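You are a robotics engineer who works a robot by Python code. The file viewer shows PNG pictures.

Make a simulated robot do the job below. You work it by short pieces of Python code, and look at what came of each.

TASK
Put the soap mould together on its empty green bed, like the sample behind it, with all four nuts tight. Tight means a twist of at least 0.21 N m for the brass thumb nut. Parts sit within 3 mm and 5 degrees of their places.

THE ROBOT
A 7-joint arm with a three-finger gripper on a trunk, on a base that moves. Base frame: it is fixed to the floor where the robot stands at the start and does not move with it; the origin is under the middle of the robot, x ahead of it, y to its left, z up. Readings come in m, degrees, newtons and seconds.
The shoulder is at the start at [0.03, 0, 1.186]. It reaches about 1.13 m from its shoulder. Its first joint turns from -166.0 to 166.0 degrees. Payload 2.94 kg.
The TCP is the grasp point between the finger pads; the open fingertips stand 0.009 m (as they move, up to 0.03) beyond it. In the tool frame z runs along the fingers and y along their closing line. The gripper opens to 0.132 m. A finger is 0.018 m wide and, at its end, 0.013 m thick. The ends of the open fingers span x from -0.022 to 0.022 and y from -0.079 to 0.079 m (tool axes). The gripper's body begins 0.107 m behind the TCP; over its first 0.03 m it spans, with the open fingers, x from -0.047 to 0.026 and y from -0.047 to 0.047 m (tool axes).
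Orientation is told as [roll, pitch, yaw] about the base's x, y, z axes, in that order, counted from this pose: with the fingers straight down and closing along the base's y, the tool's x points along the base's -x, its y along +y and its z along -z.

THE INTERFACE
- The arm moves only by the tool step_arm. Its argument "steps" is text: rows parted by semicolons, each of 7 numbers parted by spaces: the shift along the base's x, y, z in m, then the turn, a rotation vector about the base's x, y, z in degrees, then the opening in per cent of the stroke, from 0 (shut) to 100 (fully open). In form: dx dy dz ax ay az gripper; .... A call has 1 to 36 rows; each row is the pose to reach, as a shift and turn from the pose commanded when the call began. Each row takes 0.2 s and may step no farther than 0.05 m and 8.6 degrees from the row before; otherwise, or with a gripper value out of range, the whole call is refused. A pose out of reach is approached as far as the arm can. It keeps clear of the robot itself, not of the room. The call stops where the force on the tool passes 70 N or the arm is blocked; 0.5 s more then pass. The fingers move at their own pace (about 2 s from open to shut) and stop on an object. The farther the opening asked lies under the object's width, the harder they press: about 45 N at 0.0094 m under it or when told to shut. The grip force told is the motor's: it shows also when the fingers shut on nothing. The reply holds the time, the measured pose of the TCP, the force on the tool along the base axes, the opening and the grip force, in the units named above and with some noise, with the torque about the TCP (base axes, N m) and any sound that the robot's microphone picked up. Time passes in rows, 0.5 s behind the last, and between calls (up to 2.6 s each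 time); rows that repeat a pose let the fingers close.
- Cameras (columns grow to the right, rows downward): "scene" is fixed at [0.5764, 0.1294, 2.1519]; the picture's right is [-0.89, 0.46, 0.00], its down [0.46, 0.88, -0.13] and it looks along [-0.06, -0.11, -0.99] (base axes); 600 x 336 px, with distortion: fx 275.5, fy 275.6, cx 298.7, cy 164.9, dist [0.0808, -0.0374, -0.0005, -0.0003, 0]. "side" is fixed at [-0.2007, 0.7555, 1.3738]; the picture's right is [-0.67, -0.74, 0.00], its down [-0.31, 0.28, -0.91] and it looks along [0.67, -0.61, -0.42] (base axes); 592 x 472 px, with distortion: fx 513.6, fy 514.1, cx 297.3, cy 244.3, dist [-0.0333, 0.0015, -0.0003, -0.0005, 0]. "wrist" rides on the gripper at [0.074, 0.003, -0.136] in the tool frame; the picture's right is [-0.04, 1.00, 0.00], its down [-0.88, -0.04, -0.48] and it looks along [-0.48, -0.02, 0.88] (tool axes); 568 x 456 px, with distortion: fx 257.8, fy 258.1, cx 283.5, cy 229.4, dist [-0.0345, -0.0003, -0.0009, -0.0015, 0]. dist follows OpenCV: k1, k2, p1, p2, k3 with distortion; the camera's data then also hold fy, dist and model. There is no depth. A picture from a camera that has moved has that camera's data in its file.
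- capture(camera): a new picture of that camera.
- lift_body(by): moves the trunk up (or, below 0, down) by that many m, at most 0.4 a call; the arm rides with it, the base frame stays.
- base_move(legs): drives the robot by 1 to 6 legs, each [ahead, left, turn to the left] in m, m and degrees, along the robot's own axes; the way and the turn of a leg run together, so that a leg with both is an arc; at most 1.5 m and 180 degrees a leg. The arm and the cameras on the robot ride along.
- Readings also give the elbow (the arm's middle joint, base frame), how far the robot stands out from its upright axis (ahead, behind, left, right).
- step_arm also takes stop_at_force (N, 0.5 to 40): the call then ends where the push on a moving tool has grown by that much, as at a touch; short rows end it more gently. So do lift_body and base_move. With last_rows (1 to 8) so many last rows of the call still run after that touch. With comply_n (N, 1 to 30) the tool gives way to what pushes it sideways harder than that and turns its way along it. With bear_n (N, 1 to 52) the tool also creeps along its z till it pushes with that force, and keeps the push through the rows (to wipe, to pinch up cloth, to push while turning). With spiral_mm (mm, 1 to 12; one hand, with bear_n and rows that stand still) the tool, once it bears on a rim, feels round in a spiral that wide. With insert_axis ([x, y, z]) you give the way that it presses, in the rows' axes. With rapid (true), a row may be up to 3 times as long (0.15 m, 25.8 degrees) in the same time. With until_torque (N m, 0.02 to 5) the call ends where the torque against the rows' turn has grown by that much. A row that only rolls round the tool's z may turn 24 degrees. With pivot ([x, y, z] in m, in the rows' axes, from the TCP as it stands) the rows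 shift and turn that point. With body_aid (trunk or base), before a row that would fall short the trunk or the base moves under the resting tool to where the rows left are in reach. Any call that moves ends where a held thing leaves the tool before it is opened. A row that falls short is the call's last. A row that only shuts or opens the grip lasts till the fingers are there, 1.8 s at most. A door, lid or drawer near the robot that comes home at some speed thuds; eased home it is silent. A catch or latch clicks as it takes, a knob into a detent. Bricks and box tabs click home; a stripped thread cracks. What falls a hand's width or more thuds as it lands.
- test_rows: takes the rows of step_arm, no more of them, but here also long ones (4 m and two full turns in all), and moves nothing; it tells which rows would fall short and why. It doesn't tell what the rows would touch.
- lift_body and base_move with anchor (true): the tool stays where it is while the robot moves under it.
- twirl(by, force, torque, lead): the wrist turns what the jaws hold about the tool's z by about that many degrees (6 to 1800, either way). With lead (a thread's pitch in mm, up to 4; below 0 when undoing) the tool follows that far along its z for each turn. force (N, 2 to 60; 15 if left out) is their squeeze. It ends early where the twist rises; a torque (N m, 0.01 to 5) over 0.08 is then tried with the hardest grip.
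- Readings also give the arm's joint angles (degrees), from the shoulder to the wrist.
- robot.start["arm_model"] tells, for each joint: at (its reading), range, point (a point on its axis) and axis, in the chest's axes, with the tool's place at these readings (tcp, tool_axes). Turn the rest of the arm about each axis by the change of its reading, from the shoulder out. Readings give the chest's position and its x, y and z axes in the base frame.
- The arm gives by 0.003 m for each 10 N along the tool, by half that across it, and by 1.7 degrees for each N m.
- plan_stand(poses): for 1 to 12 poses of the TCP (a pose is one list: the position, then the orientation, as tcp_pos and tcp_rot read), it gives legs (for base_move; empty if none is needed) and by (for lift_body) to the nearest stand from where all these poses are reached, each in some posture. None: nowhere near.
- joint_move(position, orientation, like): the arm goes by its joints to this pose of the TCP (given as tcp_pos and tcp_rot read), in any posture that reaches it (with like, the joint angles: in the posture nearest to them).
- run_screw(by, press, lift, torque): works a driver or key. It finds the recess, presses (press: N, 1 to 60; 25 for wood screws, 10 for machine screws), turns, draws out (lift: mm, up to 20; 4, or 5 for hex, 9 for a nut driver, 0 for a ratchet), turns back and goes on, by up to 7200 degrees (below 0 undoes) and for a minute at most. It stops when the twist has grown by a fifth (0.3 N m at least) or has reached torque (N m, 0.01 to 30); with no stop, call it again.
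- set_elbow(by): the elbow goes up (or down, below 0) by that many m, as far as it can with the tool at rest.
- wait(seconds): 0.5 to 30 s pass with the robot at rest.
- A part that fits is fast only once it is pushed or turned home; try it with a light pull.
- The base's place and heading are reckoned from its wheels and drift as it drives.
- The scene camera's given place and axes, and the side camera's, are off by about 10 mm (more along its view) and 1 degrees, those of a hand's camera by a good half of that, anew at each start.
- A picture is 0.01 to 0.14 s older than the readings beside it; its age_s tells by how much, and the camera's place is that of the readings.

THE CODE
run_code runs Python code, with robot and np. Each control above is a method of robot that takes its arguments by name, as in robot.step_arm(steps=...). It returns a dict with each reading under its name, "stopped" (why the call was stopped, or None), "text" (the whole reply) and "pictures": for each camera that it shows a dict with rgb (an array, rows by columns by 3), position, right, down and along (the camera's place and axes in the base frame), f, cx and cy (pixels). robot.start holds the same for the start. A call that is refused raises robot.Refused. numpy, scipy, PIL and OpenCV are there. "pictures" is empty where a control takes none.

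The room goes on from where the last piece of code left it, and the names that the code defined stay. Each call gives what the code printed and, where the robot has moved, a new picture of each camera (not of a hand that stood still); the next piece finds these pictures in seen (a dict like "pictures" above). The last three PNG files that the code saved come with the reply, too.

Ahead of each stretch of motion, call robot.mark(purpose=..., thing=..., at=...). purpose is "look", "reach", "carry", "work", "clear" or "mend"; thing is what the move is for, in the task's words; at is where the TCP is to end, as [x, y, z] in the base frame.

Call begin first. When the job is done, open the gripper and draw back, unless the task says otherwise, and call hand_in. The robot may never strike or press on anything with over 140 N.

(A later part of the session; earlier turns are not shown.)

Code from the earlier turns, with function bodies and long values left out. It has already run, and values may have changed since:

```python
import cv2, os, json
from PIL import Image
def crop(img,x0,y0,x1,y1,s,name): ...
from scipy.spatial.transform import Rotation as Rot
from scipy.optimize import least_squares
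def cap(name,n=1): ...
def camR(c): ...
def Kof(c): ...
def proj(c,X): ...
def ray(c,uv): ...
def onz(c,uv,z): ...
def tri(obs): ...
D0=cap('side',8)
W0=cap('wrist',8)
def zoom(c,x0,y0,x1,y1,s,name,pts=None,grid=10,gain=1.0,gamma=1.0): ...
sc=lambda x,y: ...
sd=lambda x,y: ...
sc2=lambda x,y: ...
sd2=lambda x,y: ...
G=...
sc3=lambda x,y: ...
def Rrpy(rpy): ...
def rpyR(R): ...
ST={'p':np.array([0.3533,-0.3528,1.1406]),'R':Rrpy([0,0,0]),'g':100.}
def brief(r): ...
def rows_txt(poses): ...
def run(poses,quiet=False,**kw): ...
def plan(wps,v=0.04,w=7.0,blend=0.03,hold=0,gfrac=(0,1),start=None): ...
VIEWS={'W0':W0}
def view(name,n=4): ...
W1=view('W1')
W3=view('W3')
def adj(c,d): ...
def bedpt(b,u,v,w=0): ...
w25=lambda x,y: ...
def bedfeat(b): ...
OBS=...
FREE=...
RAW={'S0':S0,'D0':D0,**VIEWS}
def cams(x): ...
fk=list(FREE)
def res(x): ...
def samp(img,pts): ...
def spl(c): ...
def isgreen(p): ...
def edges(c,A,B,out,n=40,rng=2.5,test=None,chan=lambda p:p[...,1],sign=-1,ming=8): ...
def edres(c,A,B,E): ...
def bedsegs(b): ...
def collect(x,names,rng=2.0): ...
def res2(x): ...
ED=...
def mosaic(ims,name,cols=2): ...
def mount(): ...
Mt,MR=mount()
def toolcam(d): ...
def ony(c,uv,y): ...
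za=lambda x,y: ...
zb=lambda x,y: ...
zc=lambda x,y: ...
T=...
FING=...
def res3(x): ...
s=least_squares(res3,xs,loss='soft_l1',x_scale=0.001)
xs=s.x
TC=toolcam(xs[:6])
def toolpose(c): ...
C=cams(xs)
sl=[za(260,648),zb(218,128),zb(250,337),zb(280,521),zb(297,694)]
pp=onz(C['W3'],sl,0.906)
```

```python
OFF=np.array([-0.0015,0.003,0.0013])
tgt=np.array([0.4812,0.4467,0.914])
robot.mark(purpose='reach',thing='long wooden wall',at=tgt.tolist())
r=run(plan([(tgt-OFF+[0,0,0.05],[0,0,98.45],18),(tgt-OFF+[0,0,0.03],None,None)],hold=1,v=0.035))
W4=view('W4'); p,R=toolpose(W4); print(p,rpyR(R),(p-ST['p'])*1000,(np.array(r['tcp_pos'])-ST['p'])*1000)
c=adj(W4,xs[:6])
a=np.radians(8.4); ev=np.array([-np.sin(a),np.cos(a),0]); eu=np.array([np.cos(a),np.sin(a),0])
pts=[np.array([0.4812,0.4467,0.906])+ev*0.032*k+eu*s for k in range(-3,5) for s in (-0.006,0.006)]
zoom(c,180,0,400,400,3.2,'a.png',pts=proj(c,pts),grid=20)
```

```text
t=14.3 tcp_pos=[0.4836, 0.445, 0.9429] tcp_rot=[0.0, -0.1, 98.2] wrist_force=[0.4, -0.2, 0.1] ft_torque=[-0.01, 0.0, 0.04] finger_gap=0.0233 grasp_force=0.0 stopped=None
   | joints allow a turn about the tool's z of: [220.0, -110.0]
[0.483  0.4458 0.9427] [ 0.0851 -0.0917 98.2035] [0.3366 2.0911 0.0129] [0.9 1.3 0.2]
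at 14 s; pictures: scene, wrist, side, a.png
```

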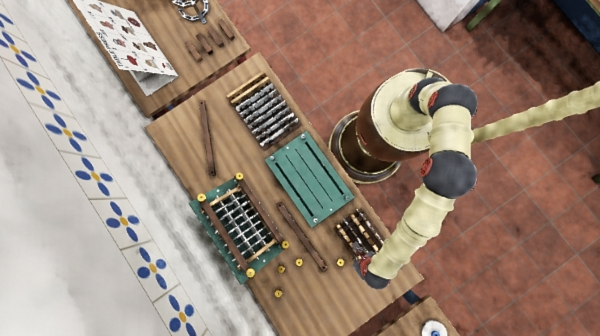

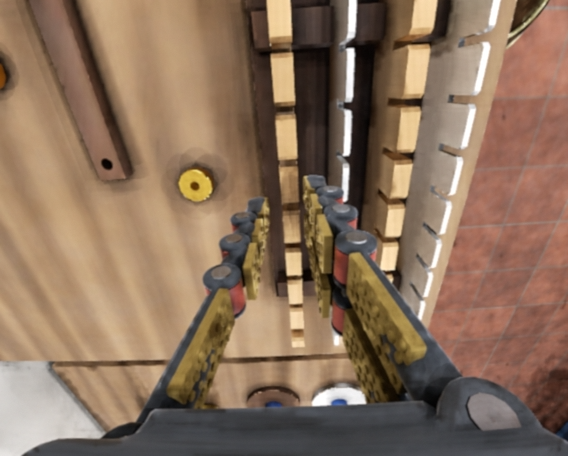

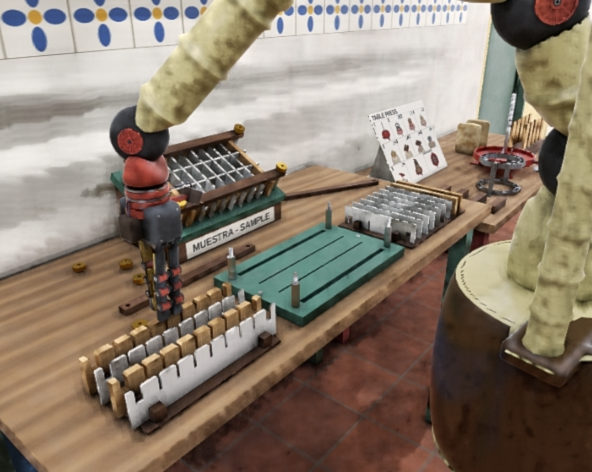

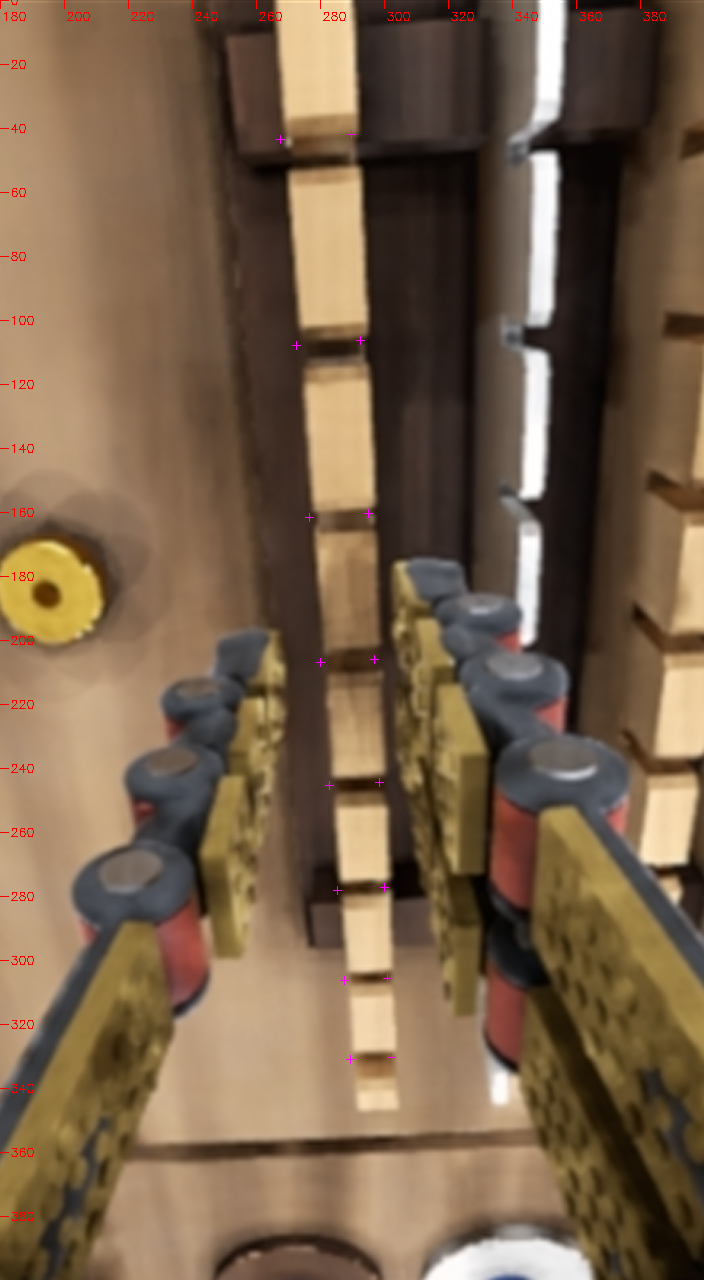

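```python
def tcam(c):
    o=dict(c); o['position']=TC['position']; o['right'],o['down'],o['along']=TC['right'],TC['down'],TC['along']; spl(o); return o
lum=lambda p:p[...,:3].mean(-1)
def fitline(c,y0,z,th,x0=0.1,x1=-0.14,yaw=0,rng=3.5,pitch=0.0,ming=10,show=None,n=120):
    """top face of a plate in the tool frame: returns y0, yaw(deg; + = y grows with x), thickness"""
    tc=tcam(c); q=np.array([y0,np.radians(yaw),th])
    def segs(q): return [(np.array([x0,q[0]+q[1]*x0+sg*q[2]/2,z+pitch*x0]),np.array([x1,q[0]+q[1]*x1+sg*q[2]/2,z+pitch*x1]),np.array([0,sg,0])) for sg in (-1,1)]
    for rg in (rng,1.8):
        Es=[edges(tc,A,B,o,n,rg,chan=lum,ming=ming) for A,B,o in segs(q)]
        f=lambda q:np.concatenate([edres(tc,A,B,E) for (A,B,o),E in zip(segs(q),Es)])
        q=least_squares(f,q,loss='cauchy',f_scale=0.2,x_scale=1e-3).x
    e=f(q); print('line: y0 %.2f mm yaw %.3f th %.2f mm n=%s mad %.2f'%(q[0]*1e3,np.degrees(q[1]),q[2]*1e3,[len(E) for E in Es],np.median(np.abs(e))))
    return q
def profile(c,q,z,x0=0.11,x1=-0.16,name='p.png',hw=0.012,s=5000):
    """rectified strip of the top face"""
    tc=tcam(c); xs_=np.arange(x0,x1,-1/s); ys=np.arange(-hw,hw,1/s)
    X=np.stack([np.repeat(xs_[None],len(ys),0),ys[:,None]+q[0]+q[1]*xs_[None],np.full((len(ys),len(xs_)),z)],-1)
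    im=samp(spl(tc),proj(tc,X.reshape(-1,3)).reshape(len(ys),len(xs_),2)); im=np.clip(im,0,255).astype(np.uint8).copy()
    for x in np.arange(-0.16,0.161,0.016):
        j=int(round((x0-x)*s)); cv2.line(im,(j,0),(j,14),(255,0,255),1); cv2.putText(im,'%d'%round(x*1e3),(j+2,12),0,0.4,(255,0,255),1)
    if name: Image.fromarray(im).save(name)
    return im
q=fitline(W4,0.0025,0.0367,0.012)
mosaic([profile(W4,q,z,name=None) for z in (0.035,0.0367,0.0385)],'a.png',cols=1)
```

```text
line: y0 2.78 mm yaw -0.220 th 12.43 mm n=[103, 107] mad 0.13
at 14 s; pictures: a.png
```

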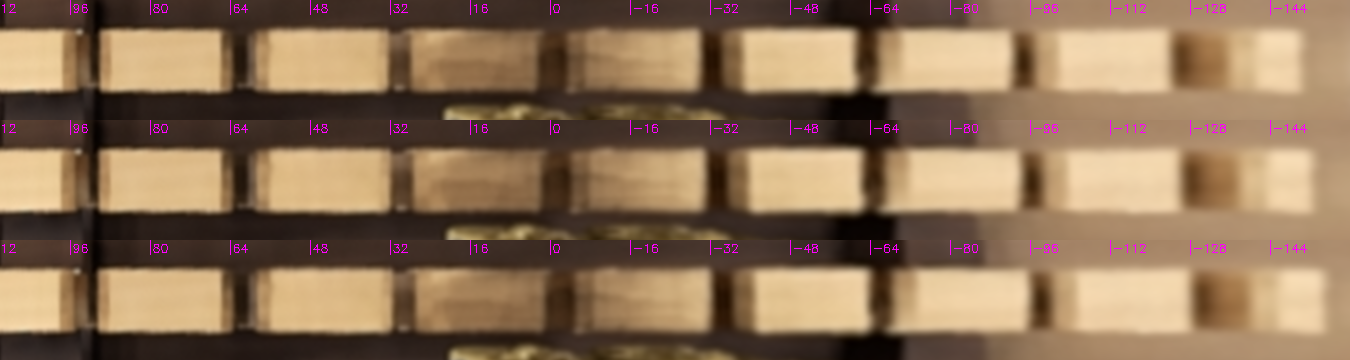

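```python
def rel(dt,dyaw=0,base=(0,0,0)):
    """commanded pose shifted by dt in the tool's axes, turned dyaw about base z"""
    return ST['p']+ST['R']@np.array(dt)+np.array(base), Rot.from_euler('z',dyaw,degrees=True).as_matrix()@ST['R']
p1,R1=rel([-0.003,0.0028,0.010],0.22); p2,R2=rel([-0.003,0.0028,0.0287],0.22)
rows=[(p1,R1,18),((p1+2*p2)/3,R2,18),(p2,R2,18),(p2,R2,18),(p2,R2,0),(p2,R2,0)]
r=run(rows)
W5=view('W5'); p,R=toolpose(W5); print(p,rpyR(R),(p-ST['p'])*1000,(np.array(r['tcp_pos'])-ST['p'])*1000)
q=fitline(W5,0.0,0.008,0.012)
mosaic([profile(W5,q,z,name=None) for z in (0.006,0.008,0.010)],'a.png',cols=1)
zoom(W5,180,0,400,400,3.2,'b.png',grid=20)
D=cap('side',4); zoom(D,70,200,290,440,5,'c.png')
```

```text
t=16.7 tcp_pos=[0.4782, 0.4487, 0.915] tcp_rot=[0.3, 0.2, 98.7] wrist_force=[-0.1, -1.9, 0.0] ft_torque=[0.03, 0.01, -0.02] finger_gap=0.012 grasp_force=45.0 stopped=None
   | mean force: [0.08, 0.17, 0.05]
   | joints allow a turn about the tool's z of: [220.0, -110.0]
[0.4781 0.4489 0.9145] [ 0.3042  0.1344 98.7146] [-1.3426  2.6556  0.5111] [-1.2896  2.444   1.    ]
line: y0 0.06 mm yaw 0.285 th 12.30 mm n=[100, 83] mad 0.13
at 17 s; pictures: scene, wrist, side, a.png, b.png, c.png
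```

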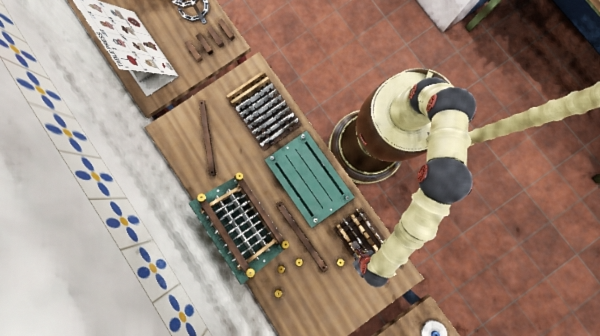

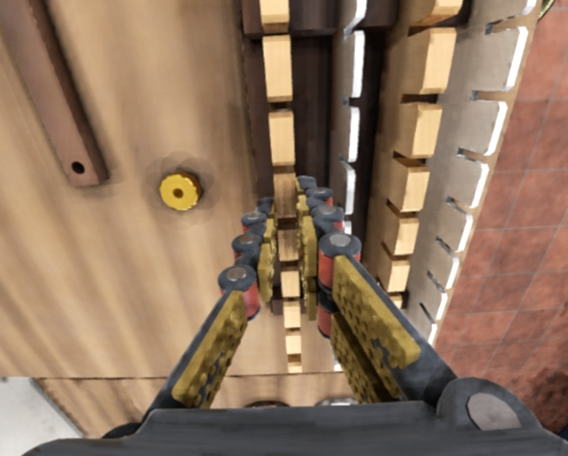

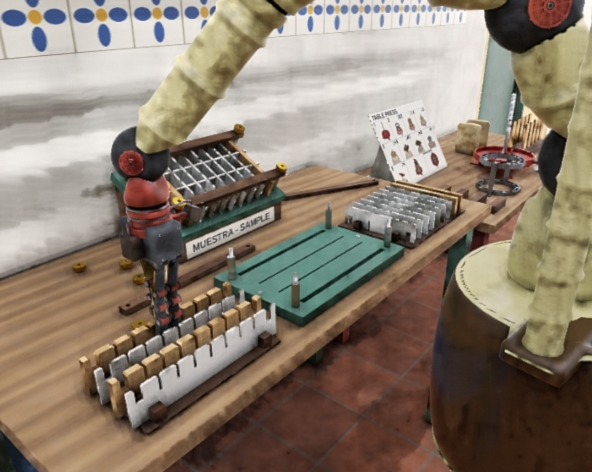

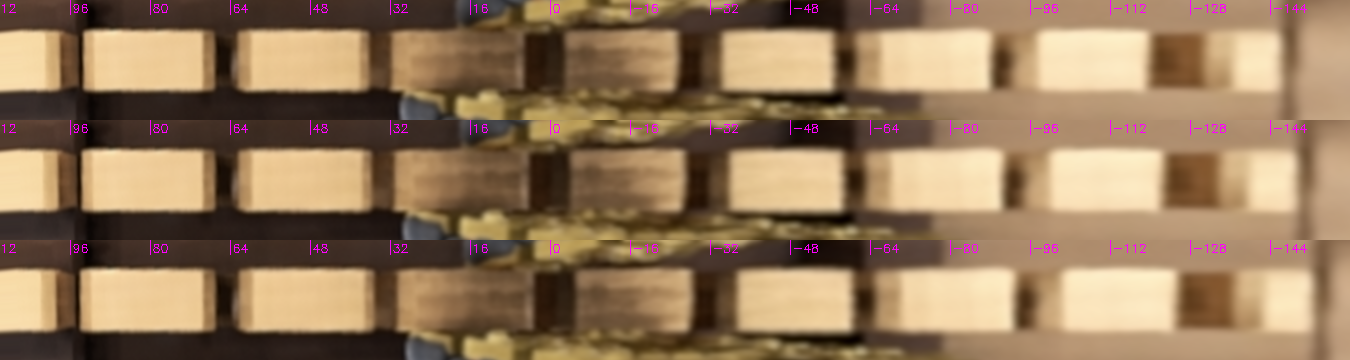

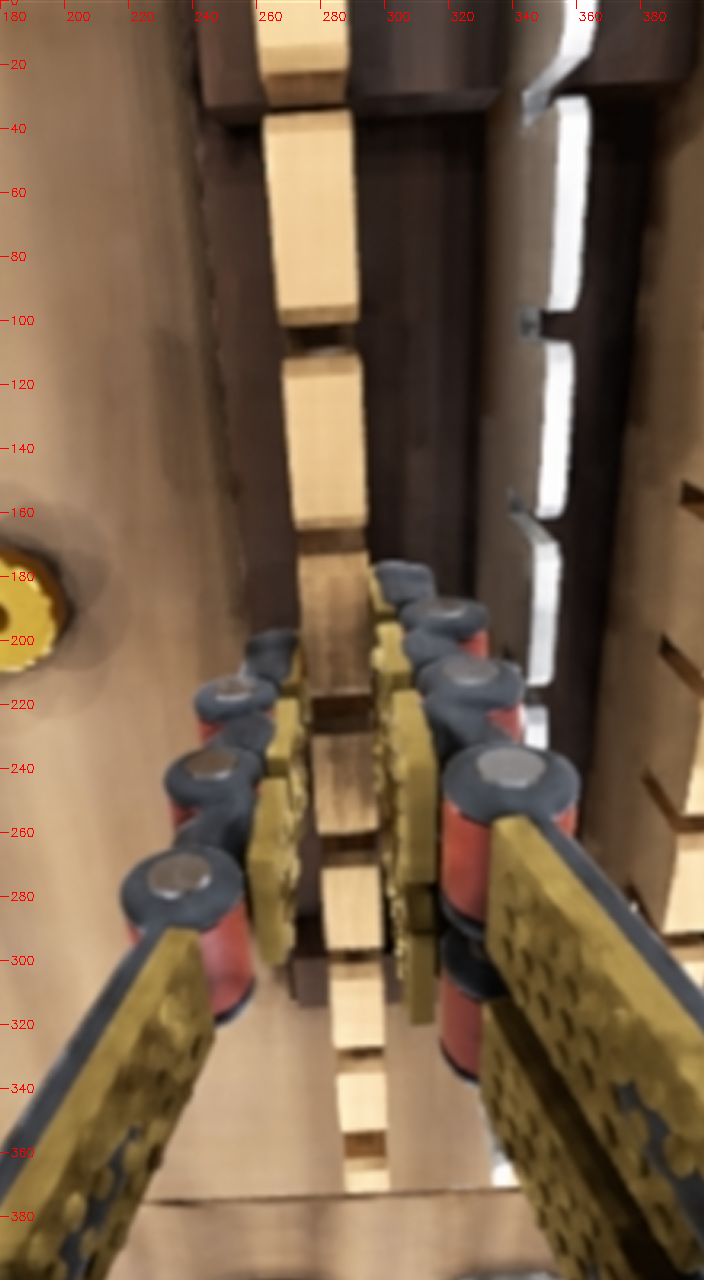

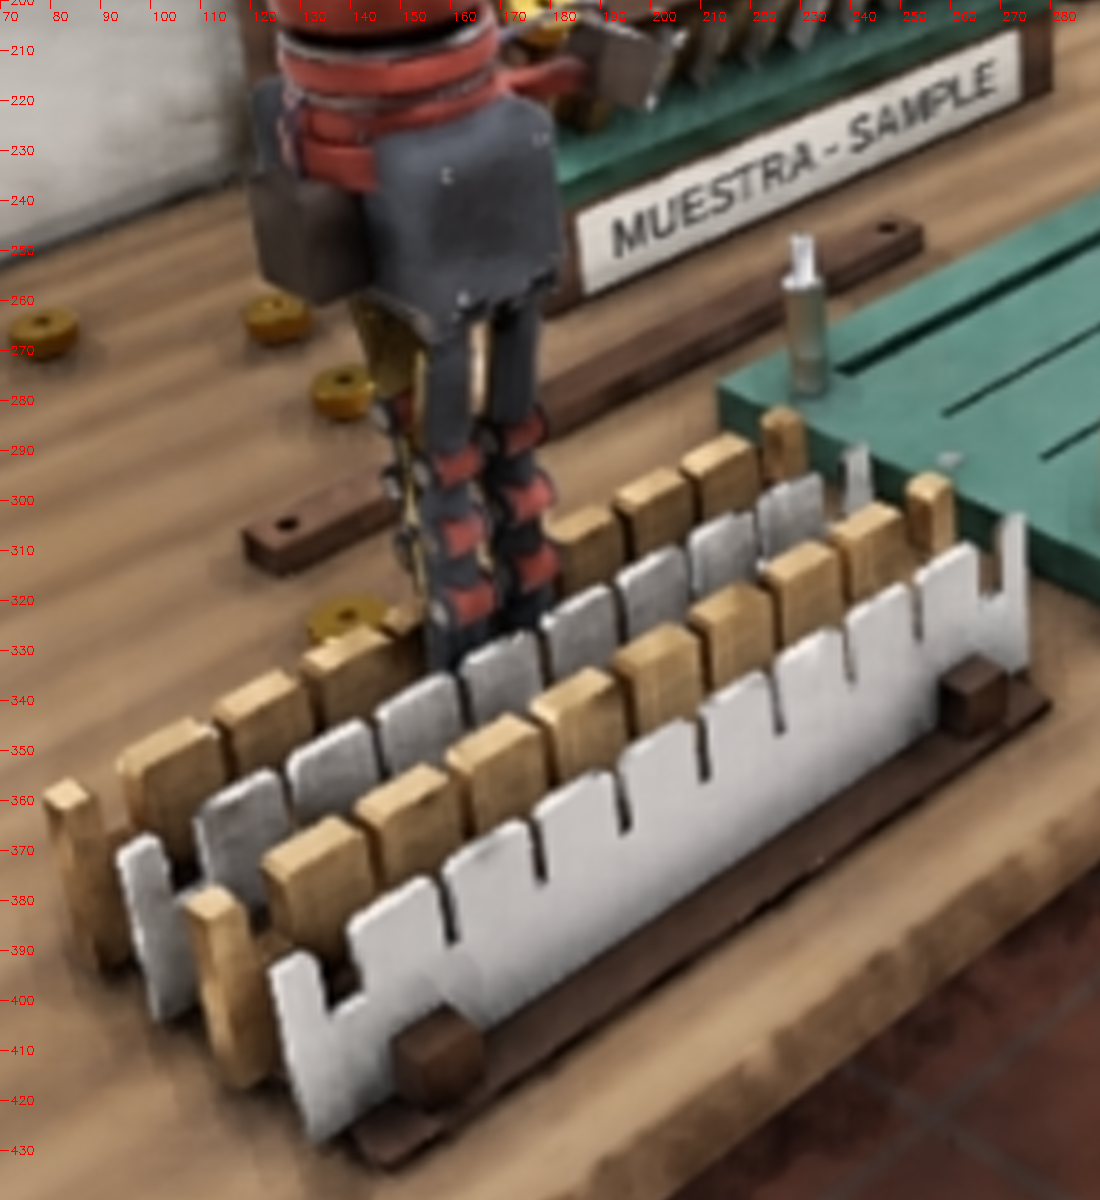

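```python
C=cams(xs)
def onplane(c,uv,p0,n):
    d=ray(c,uv); t=((p0-c['position'])@n)/(d@n); return c['position']+d*t[:,None]
p0=np.array([0.3821,0.3359,0.905])-eu*0.0015
pp=onplane(C['D0'],[sd2(326,738),sd2(378,950),sd2(1232,200),sd2(1234,385),sd2(397,797),sd2(545,712),sd2(936,462),sd2(438,770)],p0,eu); print(pp, (pp-p0)@ev)
b=xs[18:33]; EU=bedpt(b,1,0)-bedpt(b,0,0); EV=bedpt(b,0,1)-bedpt(b,0,0)
pNL=bedpt(b,-b[11],b[12]); n=C['D0']['position']-pNL; n[2]=0; n/=np.linalg.norm(n)
pp=onplane(C['D0'],[sd(628,575),sd(630,648),sd(600,648),sd(660,648),sd(612,605),sd(646,605),sd(632,812)],pNL,n); print(pp,(pp-pNL)@np.array([-n[1],n[0],0]))
print(onplane(C['D0'],[sd(680,888),sd(680,955)],bedpt(b,-b[4],b[5]),n))
zoom(D0,110,380,170,440,14,'a.png',gamma=0.7); zoom(W1,120,60,200,250,6,'b.png')
```

```text
[[0.3443 0.5816 0.9084]
 [0.3447 0.579  0.843 ]
 [0.3886 0.2814 0.9033]
 [0.3885 0.2823 0.8388]
 [0.3464 0.5676 0.8813]
 [0.3524 0.5266 0.8788]
 [0.3711 0.3999 0.8788]
 [0.348  0.5564 0.8816]] [ 0.2486  0.246  -0.0549 -0.0539  0.2344  0.193   0.0649  0.2231]
[[0.4128 0.2141 0.931 ]
 [0.4125 0.2137 0.909 ]
 [0.4178 0.2197 0.9091]
 [0.4072 0.2078 0.909 ]
 [0.4157 0.2172 0.922 ]
 [0.4097 0.2106 0.922 ]
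 [0.4123 0.2134 0.8582]] [-0.0008 -0.0003 -0.0082  0.0076 -0.005   0.0039  0.0001]
[[0.374  0.231  0.8602]
 [0.3739 0.231  0.8393]]
at 17 s; pictures: a.png, b.png
```

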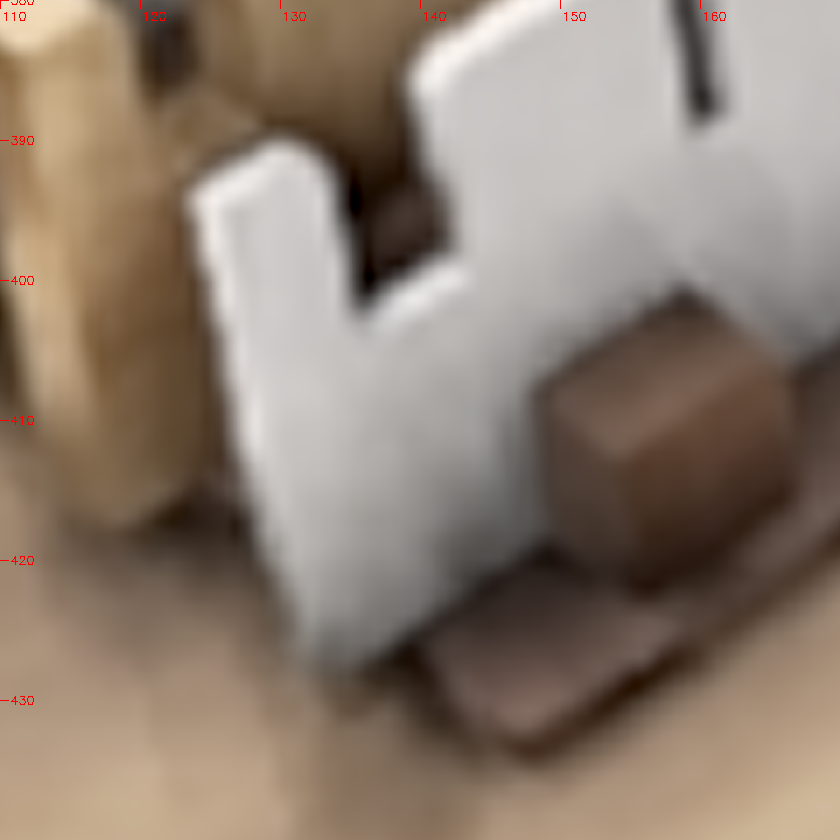

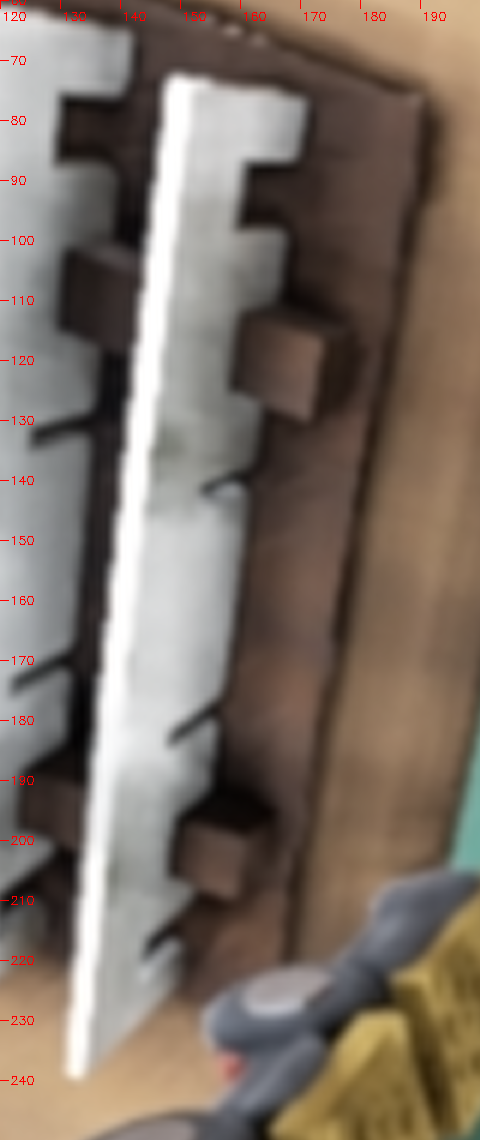

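```python
OFF=np.array([-0.001,0.0022,0.001])
t=bedpt(b,0.0852,0,0.081)
robot.mark(purpose='carry',thing='long wooden wall',at=bedpt(b,0.0852,0,0.058).tolist())
p0=ST['p'].copy()
r=run(plan([([p0[0],p0[1],1.022],None,0),([t[0]-OFF[0],t[1]-OFF[1],1.022],[0,0,98.49],0),(t-OFF,None,0)],hold=2,v=0.035))
W6=view('W6'); p,R=toolpose(W6); print(p,rpyR(R),(p-ST['p'])*1000,(np.array(r['tcp_pos'])-ST['p'])*1000)
q=fitline(W6,0.0,0.008,0.012)
mosaic([profile(W6,q,z,name=None) for z in (0.008,0.009,0.010)],'a.png',cols=1)
zoom(W6,140,0,568,410,3.2,'b.png',grid=20)
D=cap('side',4); zoom(D,205,170,415,335,6,'c.png')
```

```text
t=20.8 tcp_pos=[0.606, 0.0728, 0.9426] tcp_rot=[0.2, 0.2, 98.7] wrist_force=[-0.9, 0.4, -0.6] ft_torque=[0.07, 0.0, 0.0] finger_gap=0.012 grasp_force=45.3 stopped=None
   | mean force: [0.2, 0.12, -1.7]
   | joints allow a turn about the tool's z of: [260.0, -80.0]
[0.6051 0.0731 0.942 ] [ 0.2107  0.1512 98.8026] [-1.6711  3.1393  2.1741] [-0.7324  2.8461  2.7796]
line: y0 0.08 mm yaw 0.271 th 12.19 mm n=[87, 85] mad 0.12
at 21 s; pictures: scene, wrist, side, a.png, b.png, c.png
```

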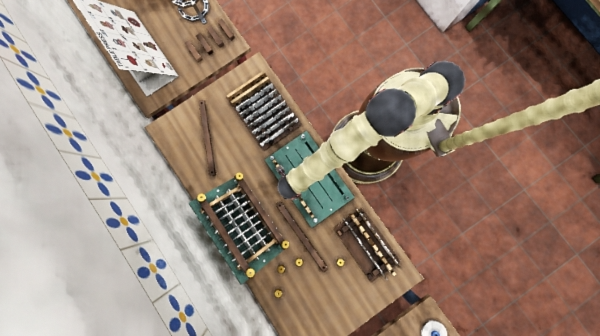

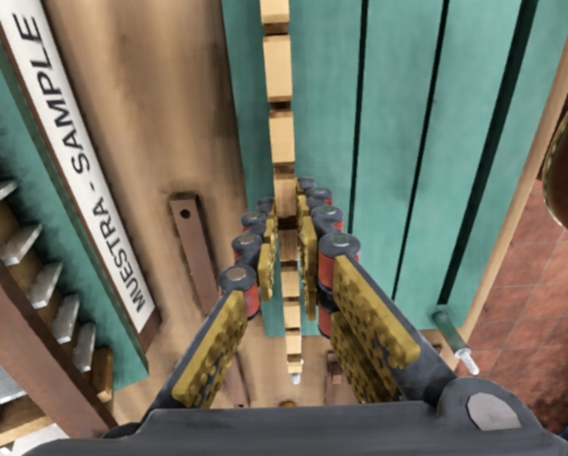

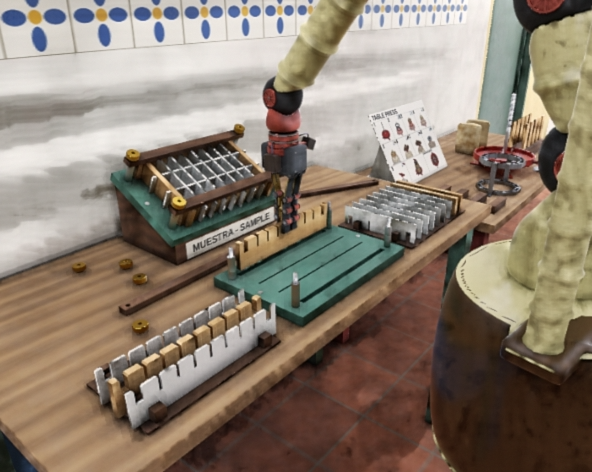

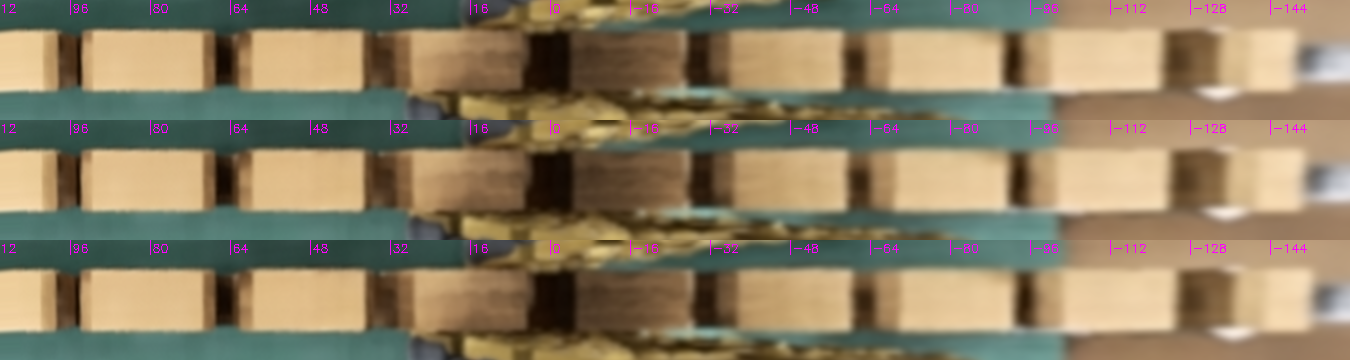

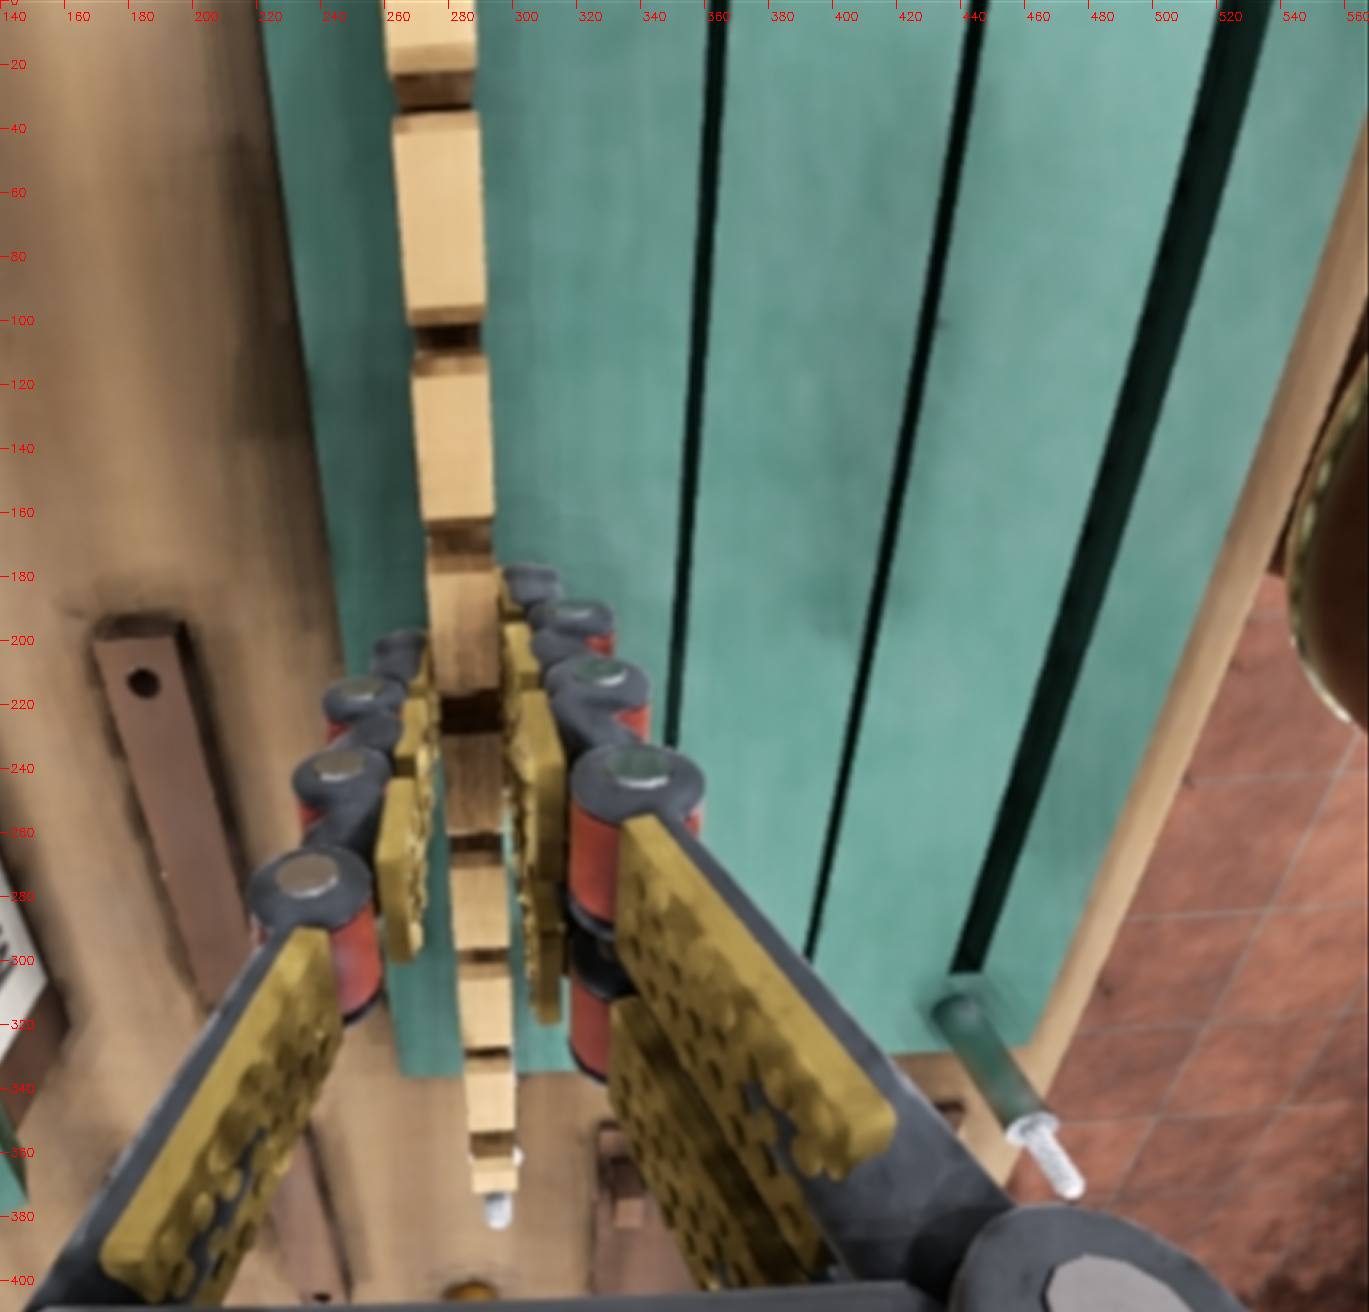

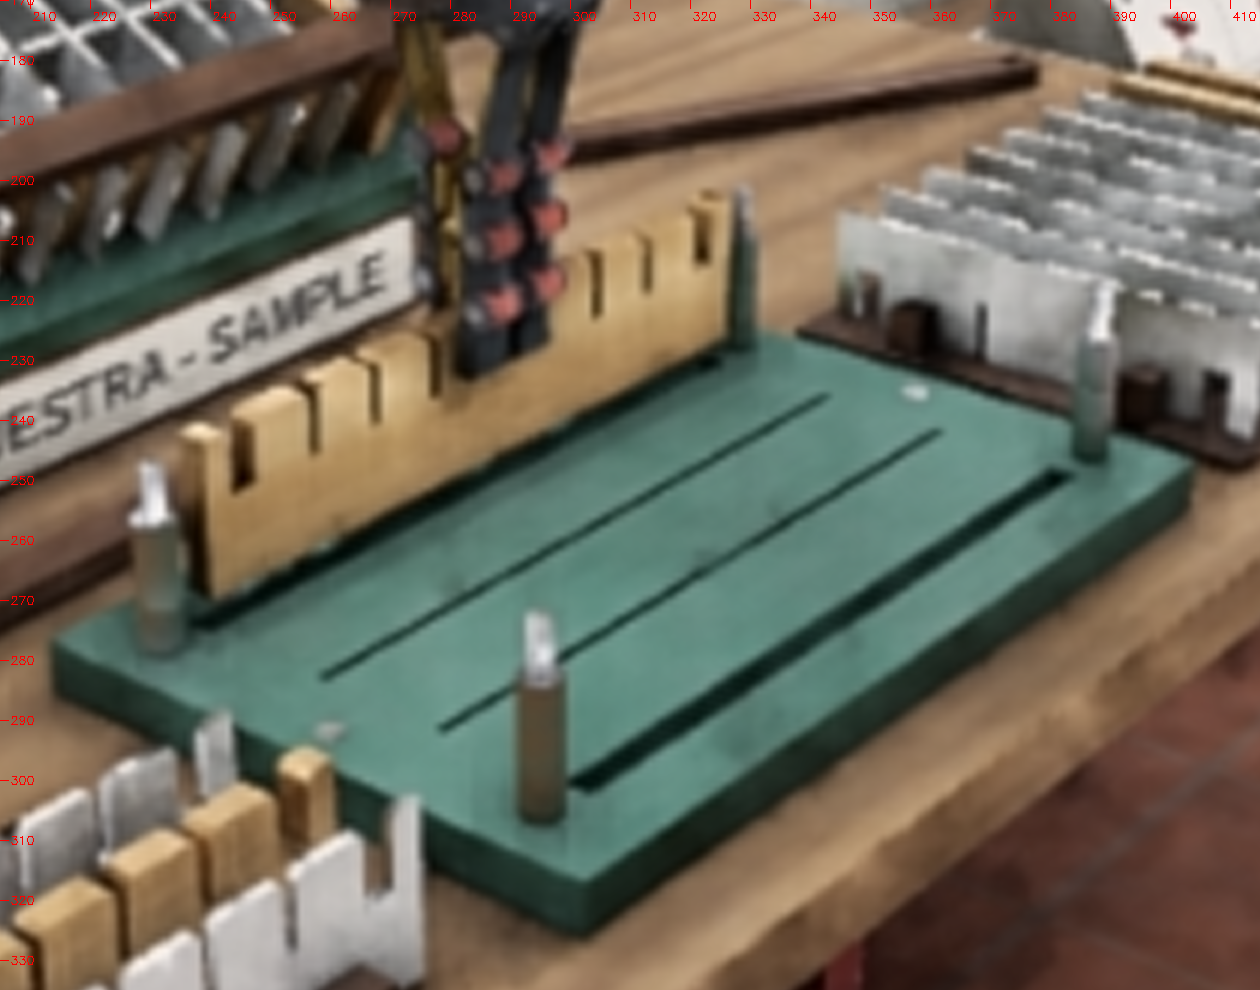

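```python
RAW['W6']=W6; spl(W6)
WN=['W0','W1','W2','W3','W6']
NF=len(xs)
def wadj(c,dw):
    o=dict(c); o['position']=np.array(c['position'])+dw[:3]; R=camR(c)@Rot.from_rotvec(dw[3:6]).as_matrix().T; o['right'],o['down'],o['along']=R; return o
def cams(x):
    o={k:adj(c,x[0:6] if k[0]=='W' else (x[6:12] if k[0]=='S' else x[12:18])) for k,c in RAW.items()}
    if len(x)>NF:
        for i,k in enumerate(WN): o[k]=wadj(o[k],x[NF+1+6*i:NF+7+6*i])
    return o
OBS+=[('W6','pNL',np.array([140+1072/3.2,1187/3.2])),('W6','pFL',np.array([140+498/3.2,1217/3.2]))]
FREE['barAR'].append(('W6',np.array([140+144/3.2,683/3.2])))
def res4(x):
    C=cams(x); SG=bedsegs(x[18:33]); o=[res(x)]
    for v,i,E in ED: o.append((edres(C[v],SG[i][0],SG[i][1],E)+(x[NF] if SG[i][4]!='o' else 0))/(0.35 if SG[i][4]!='o' else 0.7))
    tc=toolcam(x[:6]); o.append(np.concatenate([(proj(tc,X)[0]-uv)/1.0 for X,uv in FING]))
    o.append((x[NF+1:].reshape(-1,6)/np.array([.0007]*3+[np.radians(.07)]*3)).ravel())
    return np.concatenate(o)
xb=np.r_[xs,0,np.zeros(6*len(WN))]
for it,rg in enumerate((3,2)):
    ED=collect(xb,WN,rg)
    s=least_squares(res4,xb,loss='soft_l1',x_scale=0.001,max_nfev=30); xb=s.x
print('wrist',xb[:3],np.degrees(xb[3:6]));print('bed',xb[18:33],np.degrees(xb[21]),'bias',xb[NF]); print(xb[NF+1:].reshape(-1,6)*np.array([1e3]*3+[57.3]*3))
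C=cams(xb); SG=bedsegs(xb[18:33])
for v,i,E in ED:
    if v=='W6': e=edres(C[v],SG[i][0],SG[i][1],E); print(v,i,SG[i][4],len(E),'%.2f %.2f'%(np.median(e),np.std(e)),end=' | ')
cov=np.linalg.inv(s.jac.T@s.jac); print(np.sqrt(np.diag(cov))[:33]*1000)
print(toolcam(xb[:6])['position'])
```

```text
wrist [-0.0008 -0.0003  0.0065] [-0.0071 -0.3988  0.7242]
bed [0.521  0.0612 0.8598 0.1513 0.1202 0.1902 0.085  0.027  0.1499 0.012  0.004  0.085  0.1674 0.0699 0.1738] 8.66685826894689 bias 0.08911948103605193
[[-0.0761 -0.0854  0.1996 -0.0097 -0.0094  0.0267]
 [-0.1246  1.4558 -0.3631  0.0237  0.0305  0.0066]
 [ 0.384  -0.2034  0.0941 -0.0248  0.0413  0.0359]
 [-0.6937 -0.187  -0.0317 -0.0168 -0.0019 -0.0506]
 [ 0.4177 -0.2027  0.0932  0.0477 -0.0561 -0.0344]]
W6 0 g 45 -0.01 0.09 | W6 1 g 45 -0.06 0.09 | W6 3 e 4 -0.03 0.01 | W6 4 g 45 -0.15 0.28 | W6 5 g 43 -0.06 0.10 | W6 8 g 29 0.05 0.11 | W6 9 g 28 0.03 0.13 | W6 12 g 1 0.77 0.00 | W6 16 o 37 0.13 0.09 | W6 18 o 10 0.00 0.24 | W6 19 o 13 0.08 0.12 | [0.3528 0.3156 0.6454 1.0161 1.3682 2.0025 7.8956 7.8911 3.3362 6.1255 6.1251 2.8281 3.0574 2.5002 3.129  2.0977 2.7668 1.853  0.5179 0.6046 0.9942
 2.2554 0.3127 0.5063 0.2162 0.0717 0.4024 0.1043 0.0911 0.2766 0.45   0.3349 0.5382]
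[ 0.0708  0.0026 -0.1307]
at 21 s; pictures: none, as the robot has not moved
```

```python
TC=toolcam(xb[:6]); b=xb[18:33].copy(); EU=bedpt(b,1,0)-bedpt(b,0,0); EV=bedpt(b,0,1)-bedpt(b,0,0)
q=fitline(W6,0.0,0.009,0.012)
mosaic([profile(W6,q,z,name=None) for z in (0.008,0.009,0.010)],'a.png',cols=1)
def tool_in_bed(c):
    """c: corrected camera in the base frame -> tool pose"""
    Rm=camR(TC).T; R=camR(c).T@Rm.T; return c['position']-R@TC['position'],R
def tobed(X): return (np.atleast_2d(X)-b[:3])@np.array([EU,EV,[0,0,1]]).T
p,R=tool_in_bed(C['W6']); print(p,rpyR(R))
box=np.array([[x,q[0]+q[1]*x+sg*0.006,z] for x in (0.15,-0.15) for z in (0.009,0.072) for sg in (-1,1)])
Xw=p+box@R.T; print(tobed(Xw)*1000)
Dd=adj(D,xb[12:18])
mosaic([zoom(Dd,222,235,262,285,15,None,pts=proj(Dd,Xw),gamma=0.7),zoom(Dd,300,195,340,245,15,None,pts=proj(Dd,Xw),gamma=0.7)],'b.png')
```

```text
line: y0 0.26 mm yaw 0.126 th 12.21 mm n=[88, 86] mad 0.12
[0.6056 0.073  0.9421] [ 0.148   0.1126 98.768 ]
[[  91.1018 -151.0599   73.6348]
 [  79.1019 -151.081    73.6658]
 [  90.9393 -151.184    10.6351]
 [  78.9394 -151.2051   10.6661]
 [  91.2338  148.9402   73.0436]
 [  79.2339  148.9191   73.0746]
 [  91.0713  148.8162   10.044 ]
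 [  79.0713  148.795    10.075 ]]
at 21 s; pictures: a.png, b.png
```

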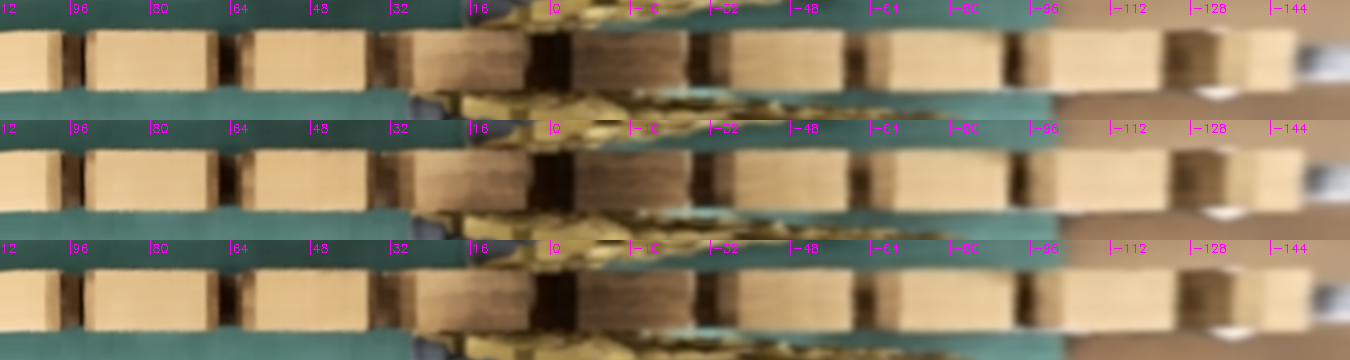

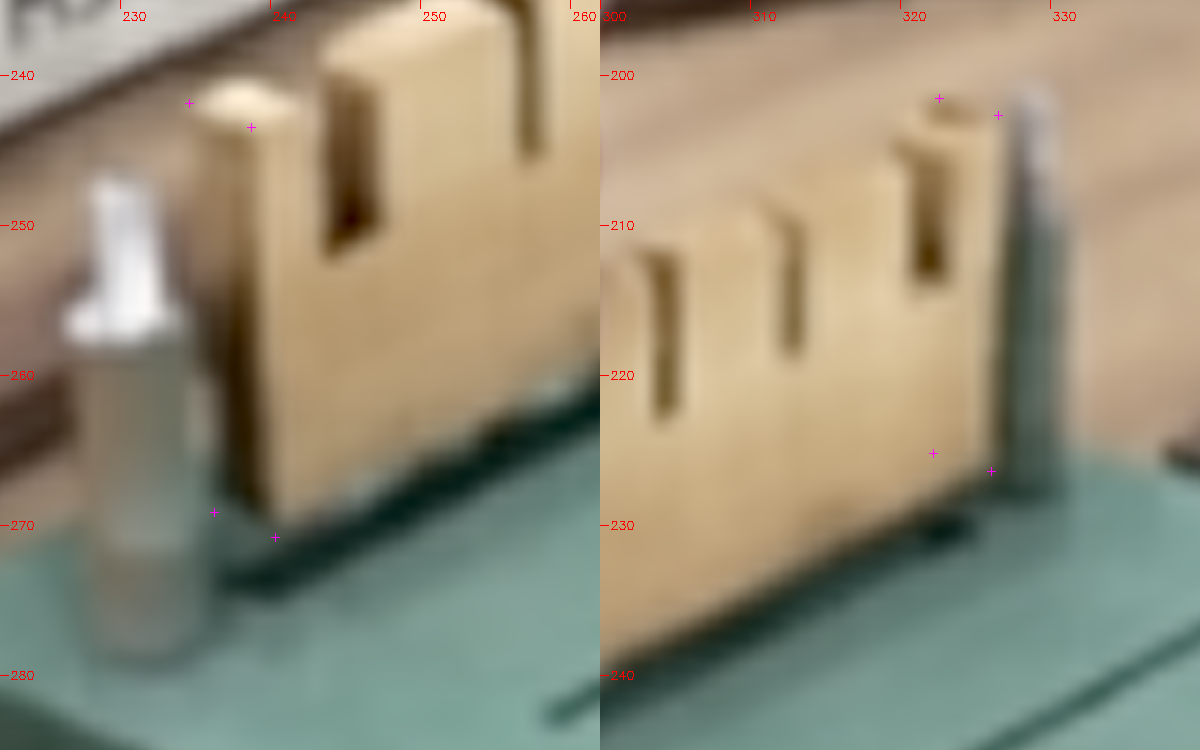

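```python
def lower(dists,shift=(0,0,0),dR=None,g=None,nshift=2,**kw):
    p0=ST['p'].copy(); R1=ST['R'] if dR is None else dR@ST['R']; g=ST['g'] if g is None else g
    rows=[(p0+np.array(shift)*min(1,(i+1)/nshift)+[0,0,-d],R1,g) for i,d in enumerate(dists)]
    return run(rows,**kw)
r=lower([0.003,0.006]+list(np.arange(0.008,0.0281,0.002)),shift=EV*0.0012,stop_at_force=8)
W7=view('W7'); p,R=toolpose(W7); print(p,rpyR(R))
q=fitline(W7,0.0,0.0083,0.012)
D=cap('side',4); zoom(D,205,170,415,335,6,'c.png')
```

```text
t=24.0 tcp_pos=[0.6057, 0.0734, 0.9187] tcp_rot=[0.4, 0.2, 98.8] wrist_force=[-1.5, 0.2, 0.0] ft_torque=[-0.01, 0.02, 0.11] finger_gap=0.012 grasp_force=44.3 stopped=stopped in row 13: the force on the tool changed by as much as was asked; the commanded pose now lies on the row's line, as far along as the tool got
   | joints allow a turn about the tool's z of: [260.0, -80.0]
[0.6042 0.0738 0.9186] [ 0.2745  0.1091 98.7399]
line: y0 0.12 mm yaw 0.164 th 12.13 mm n=[90, 86] mad 0.12
at 24 s; pictures: scene, wrist, side, c.png
```

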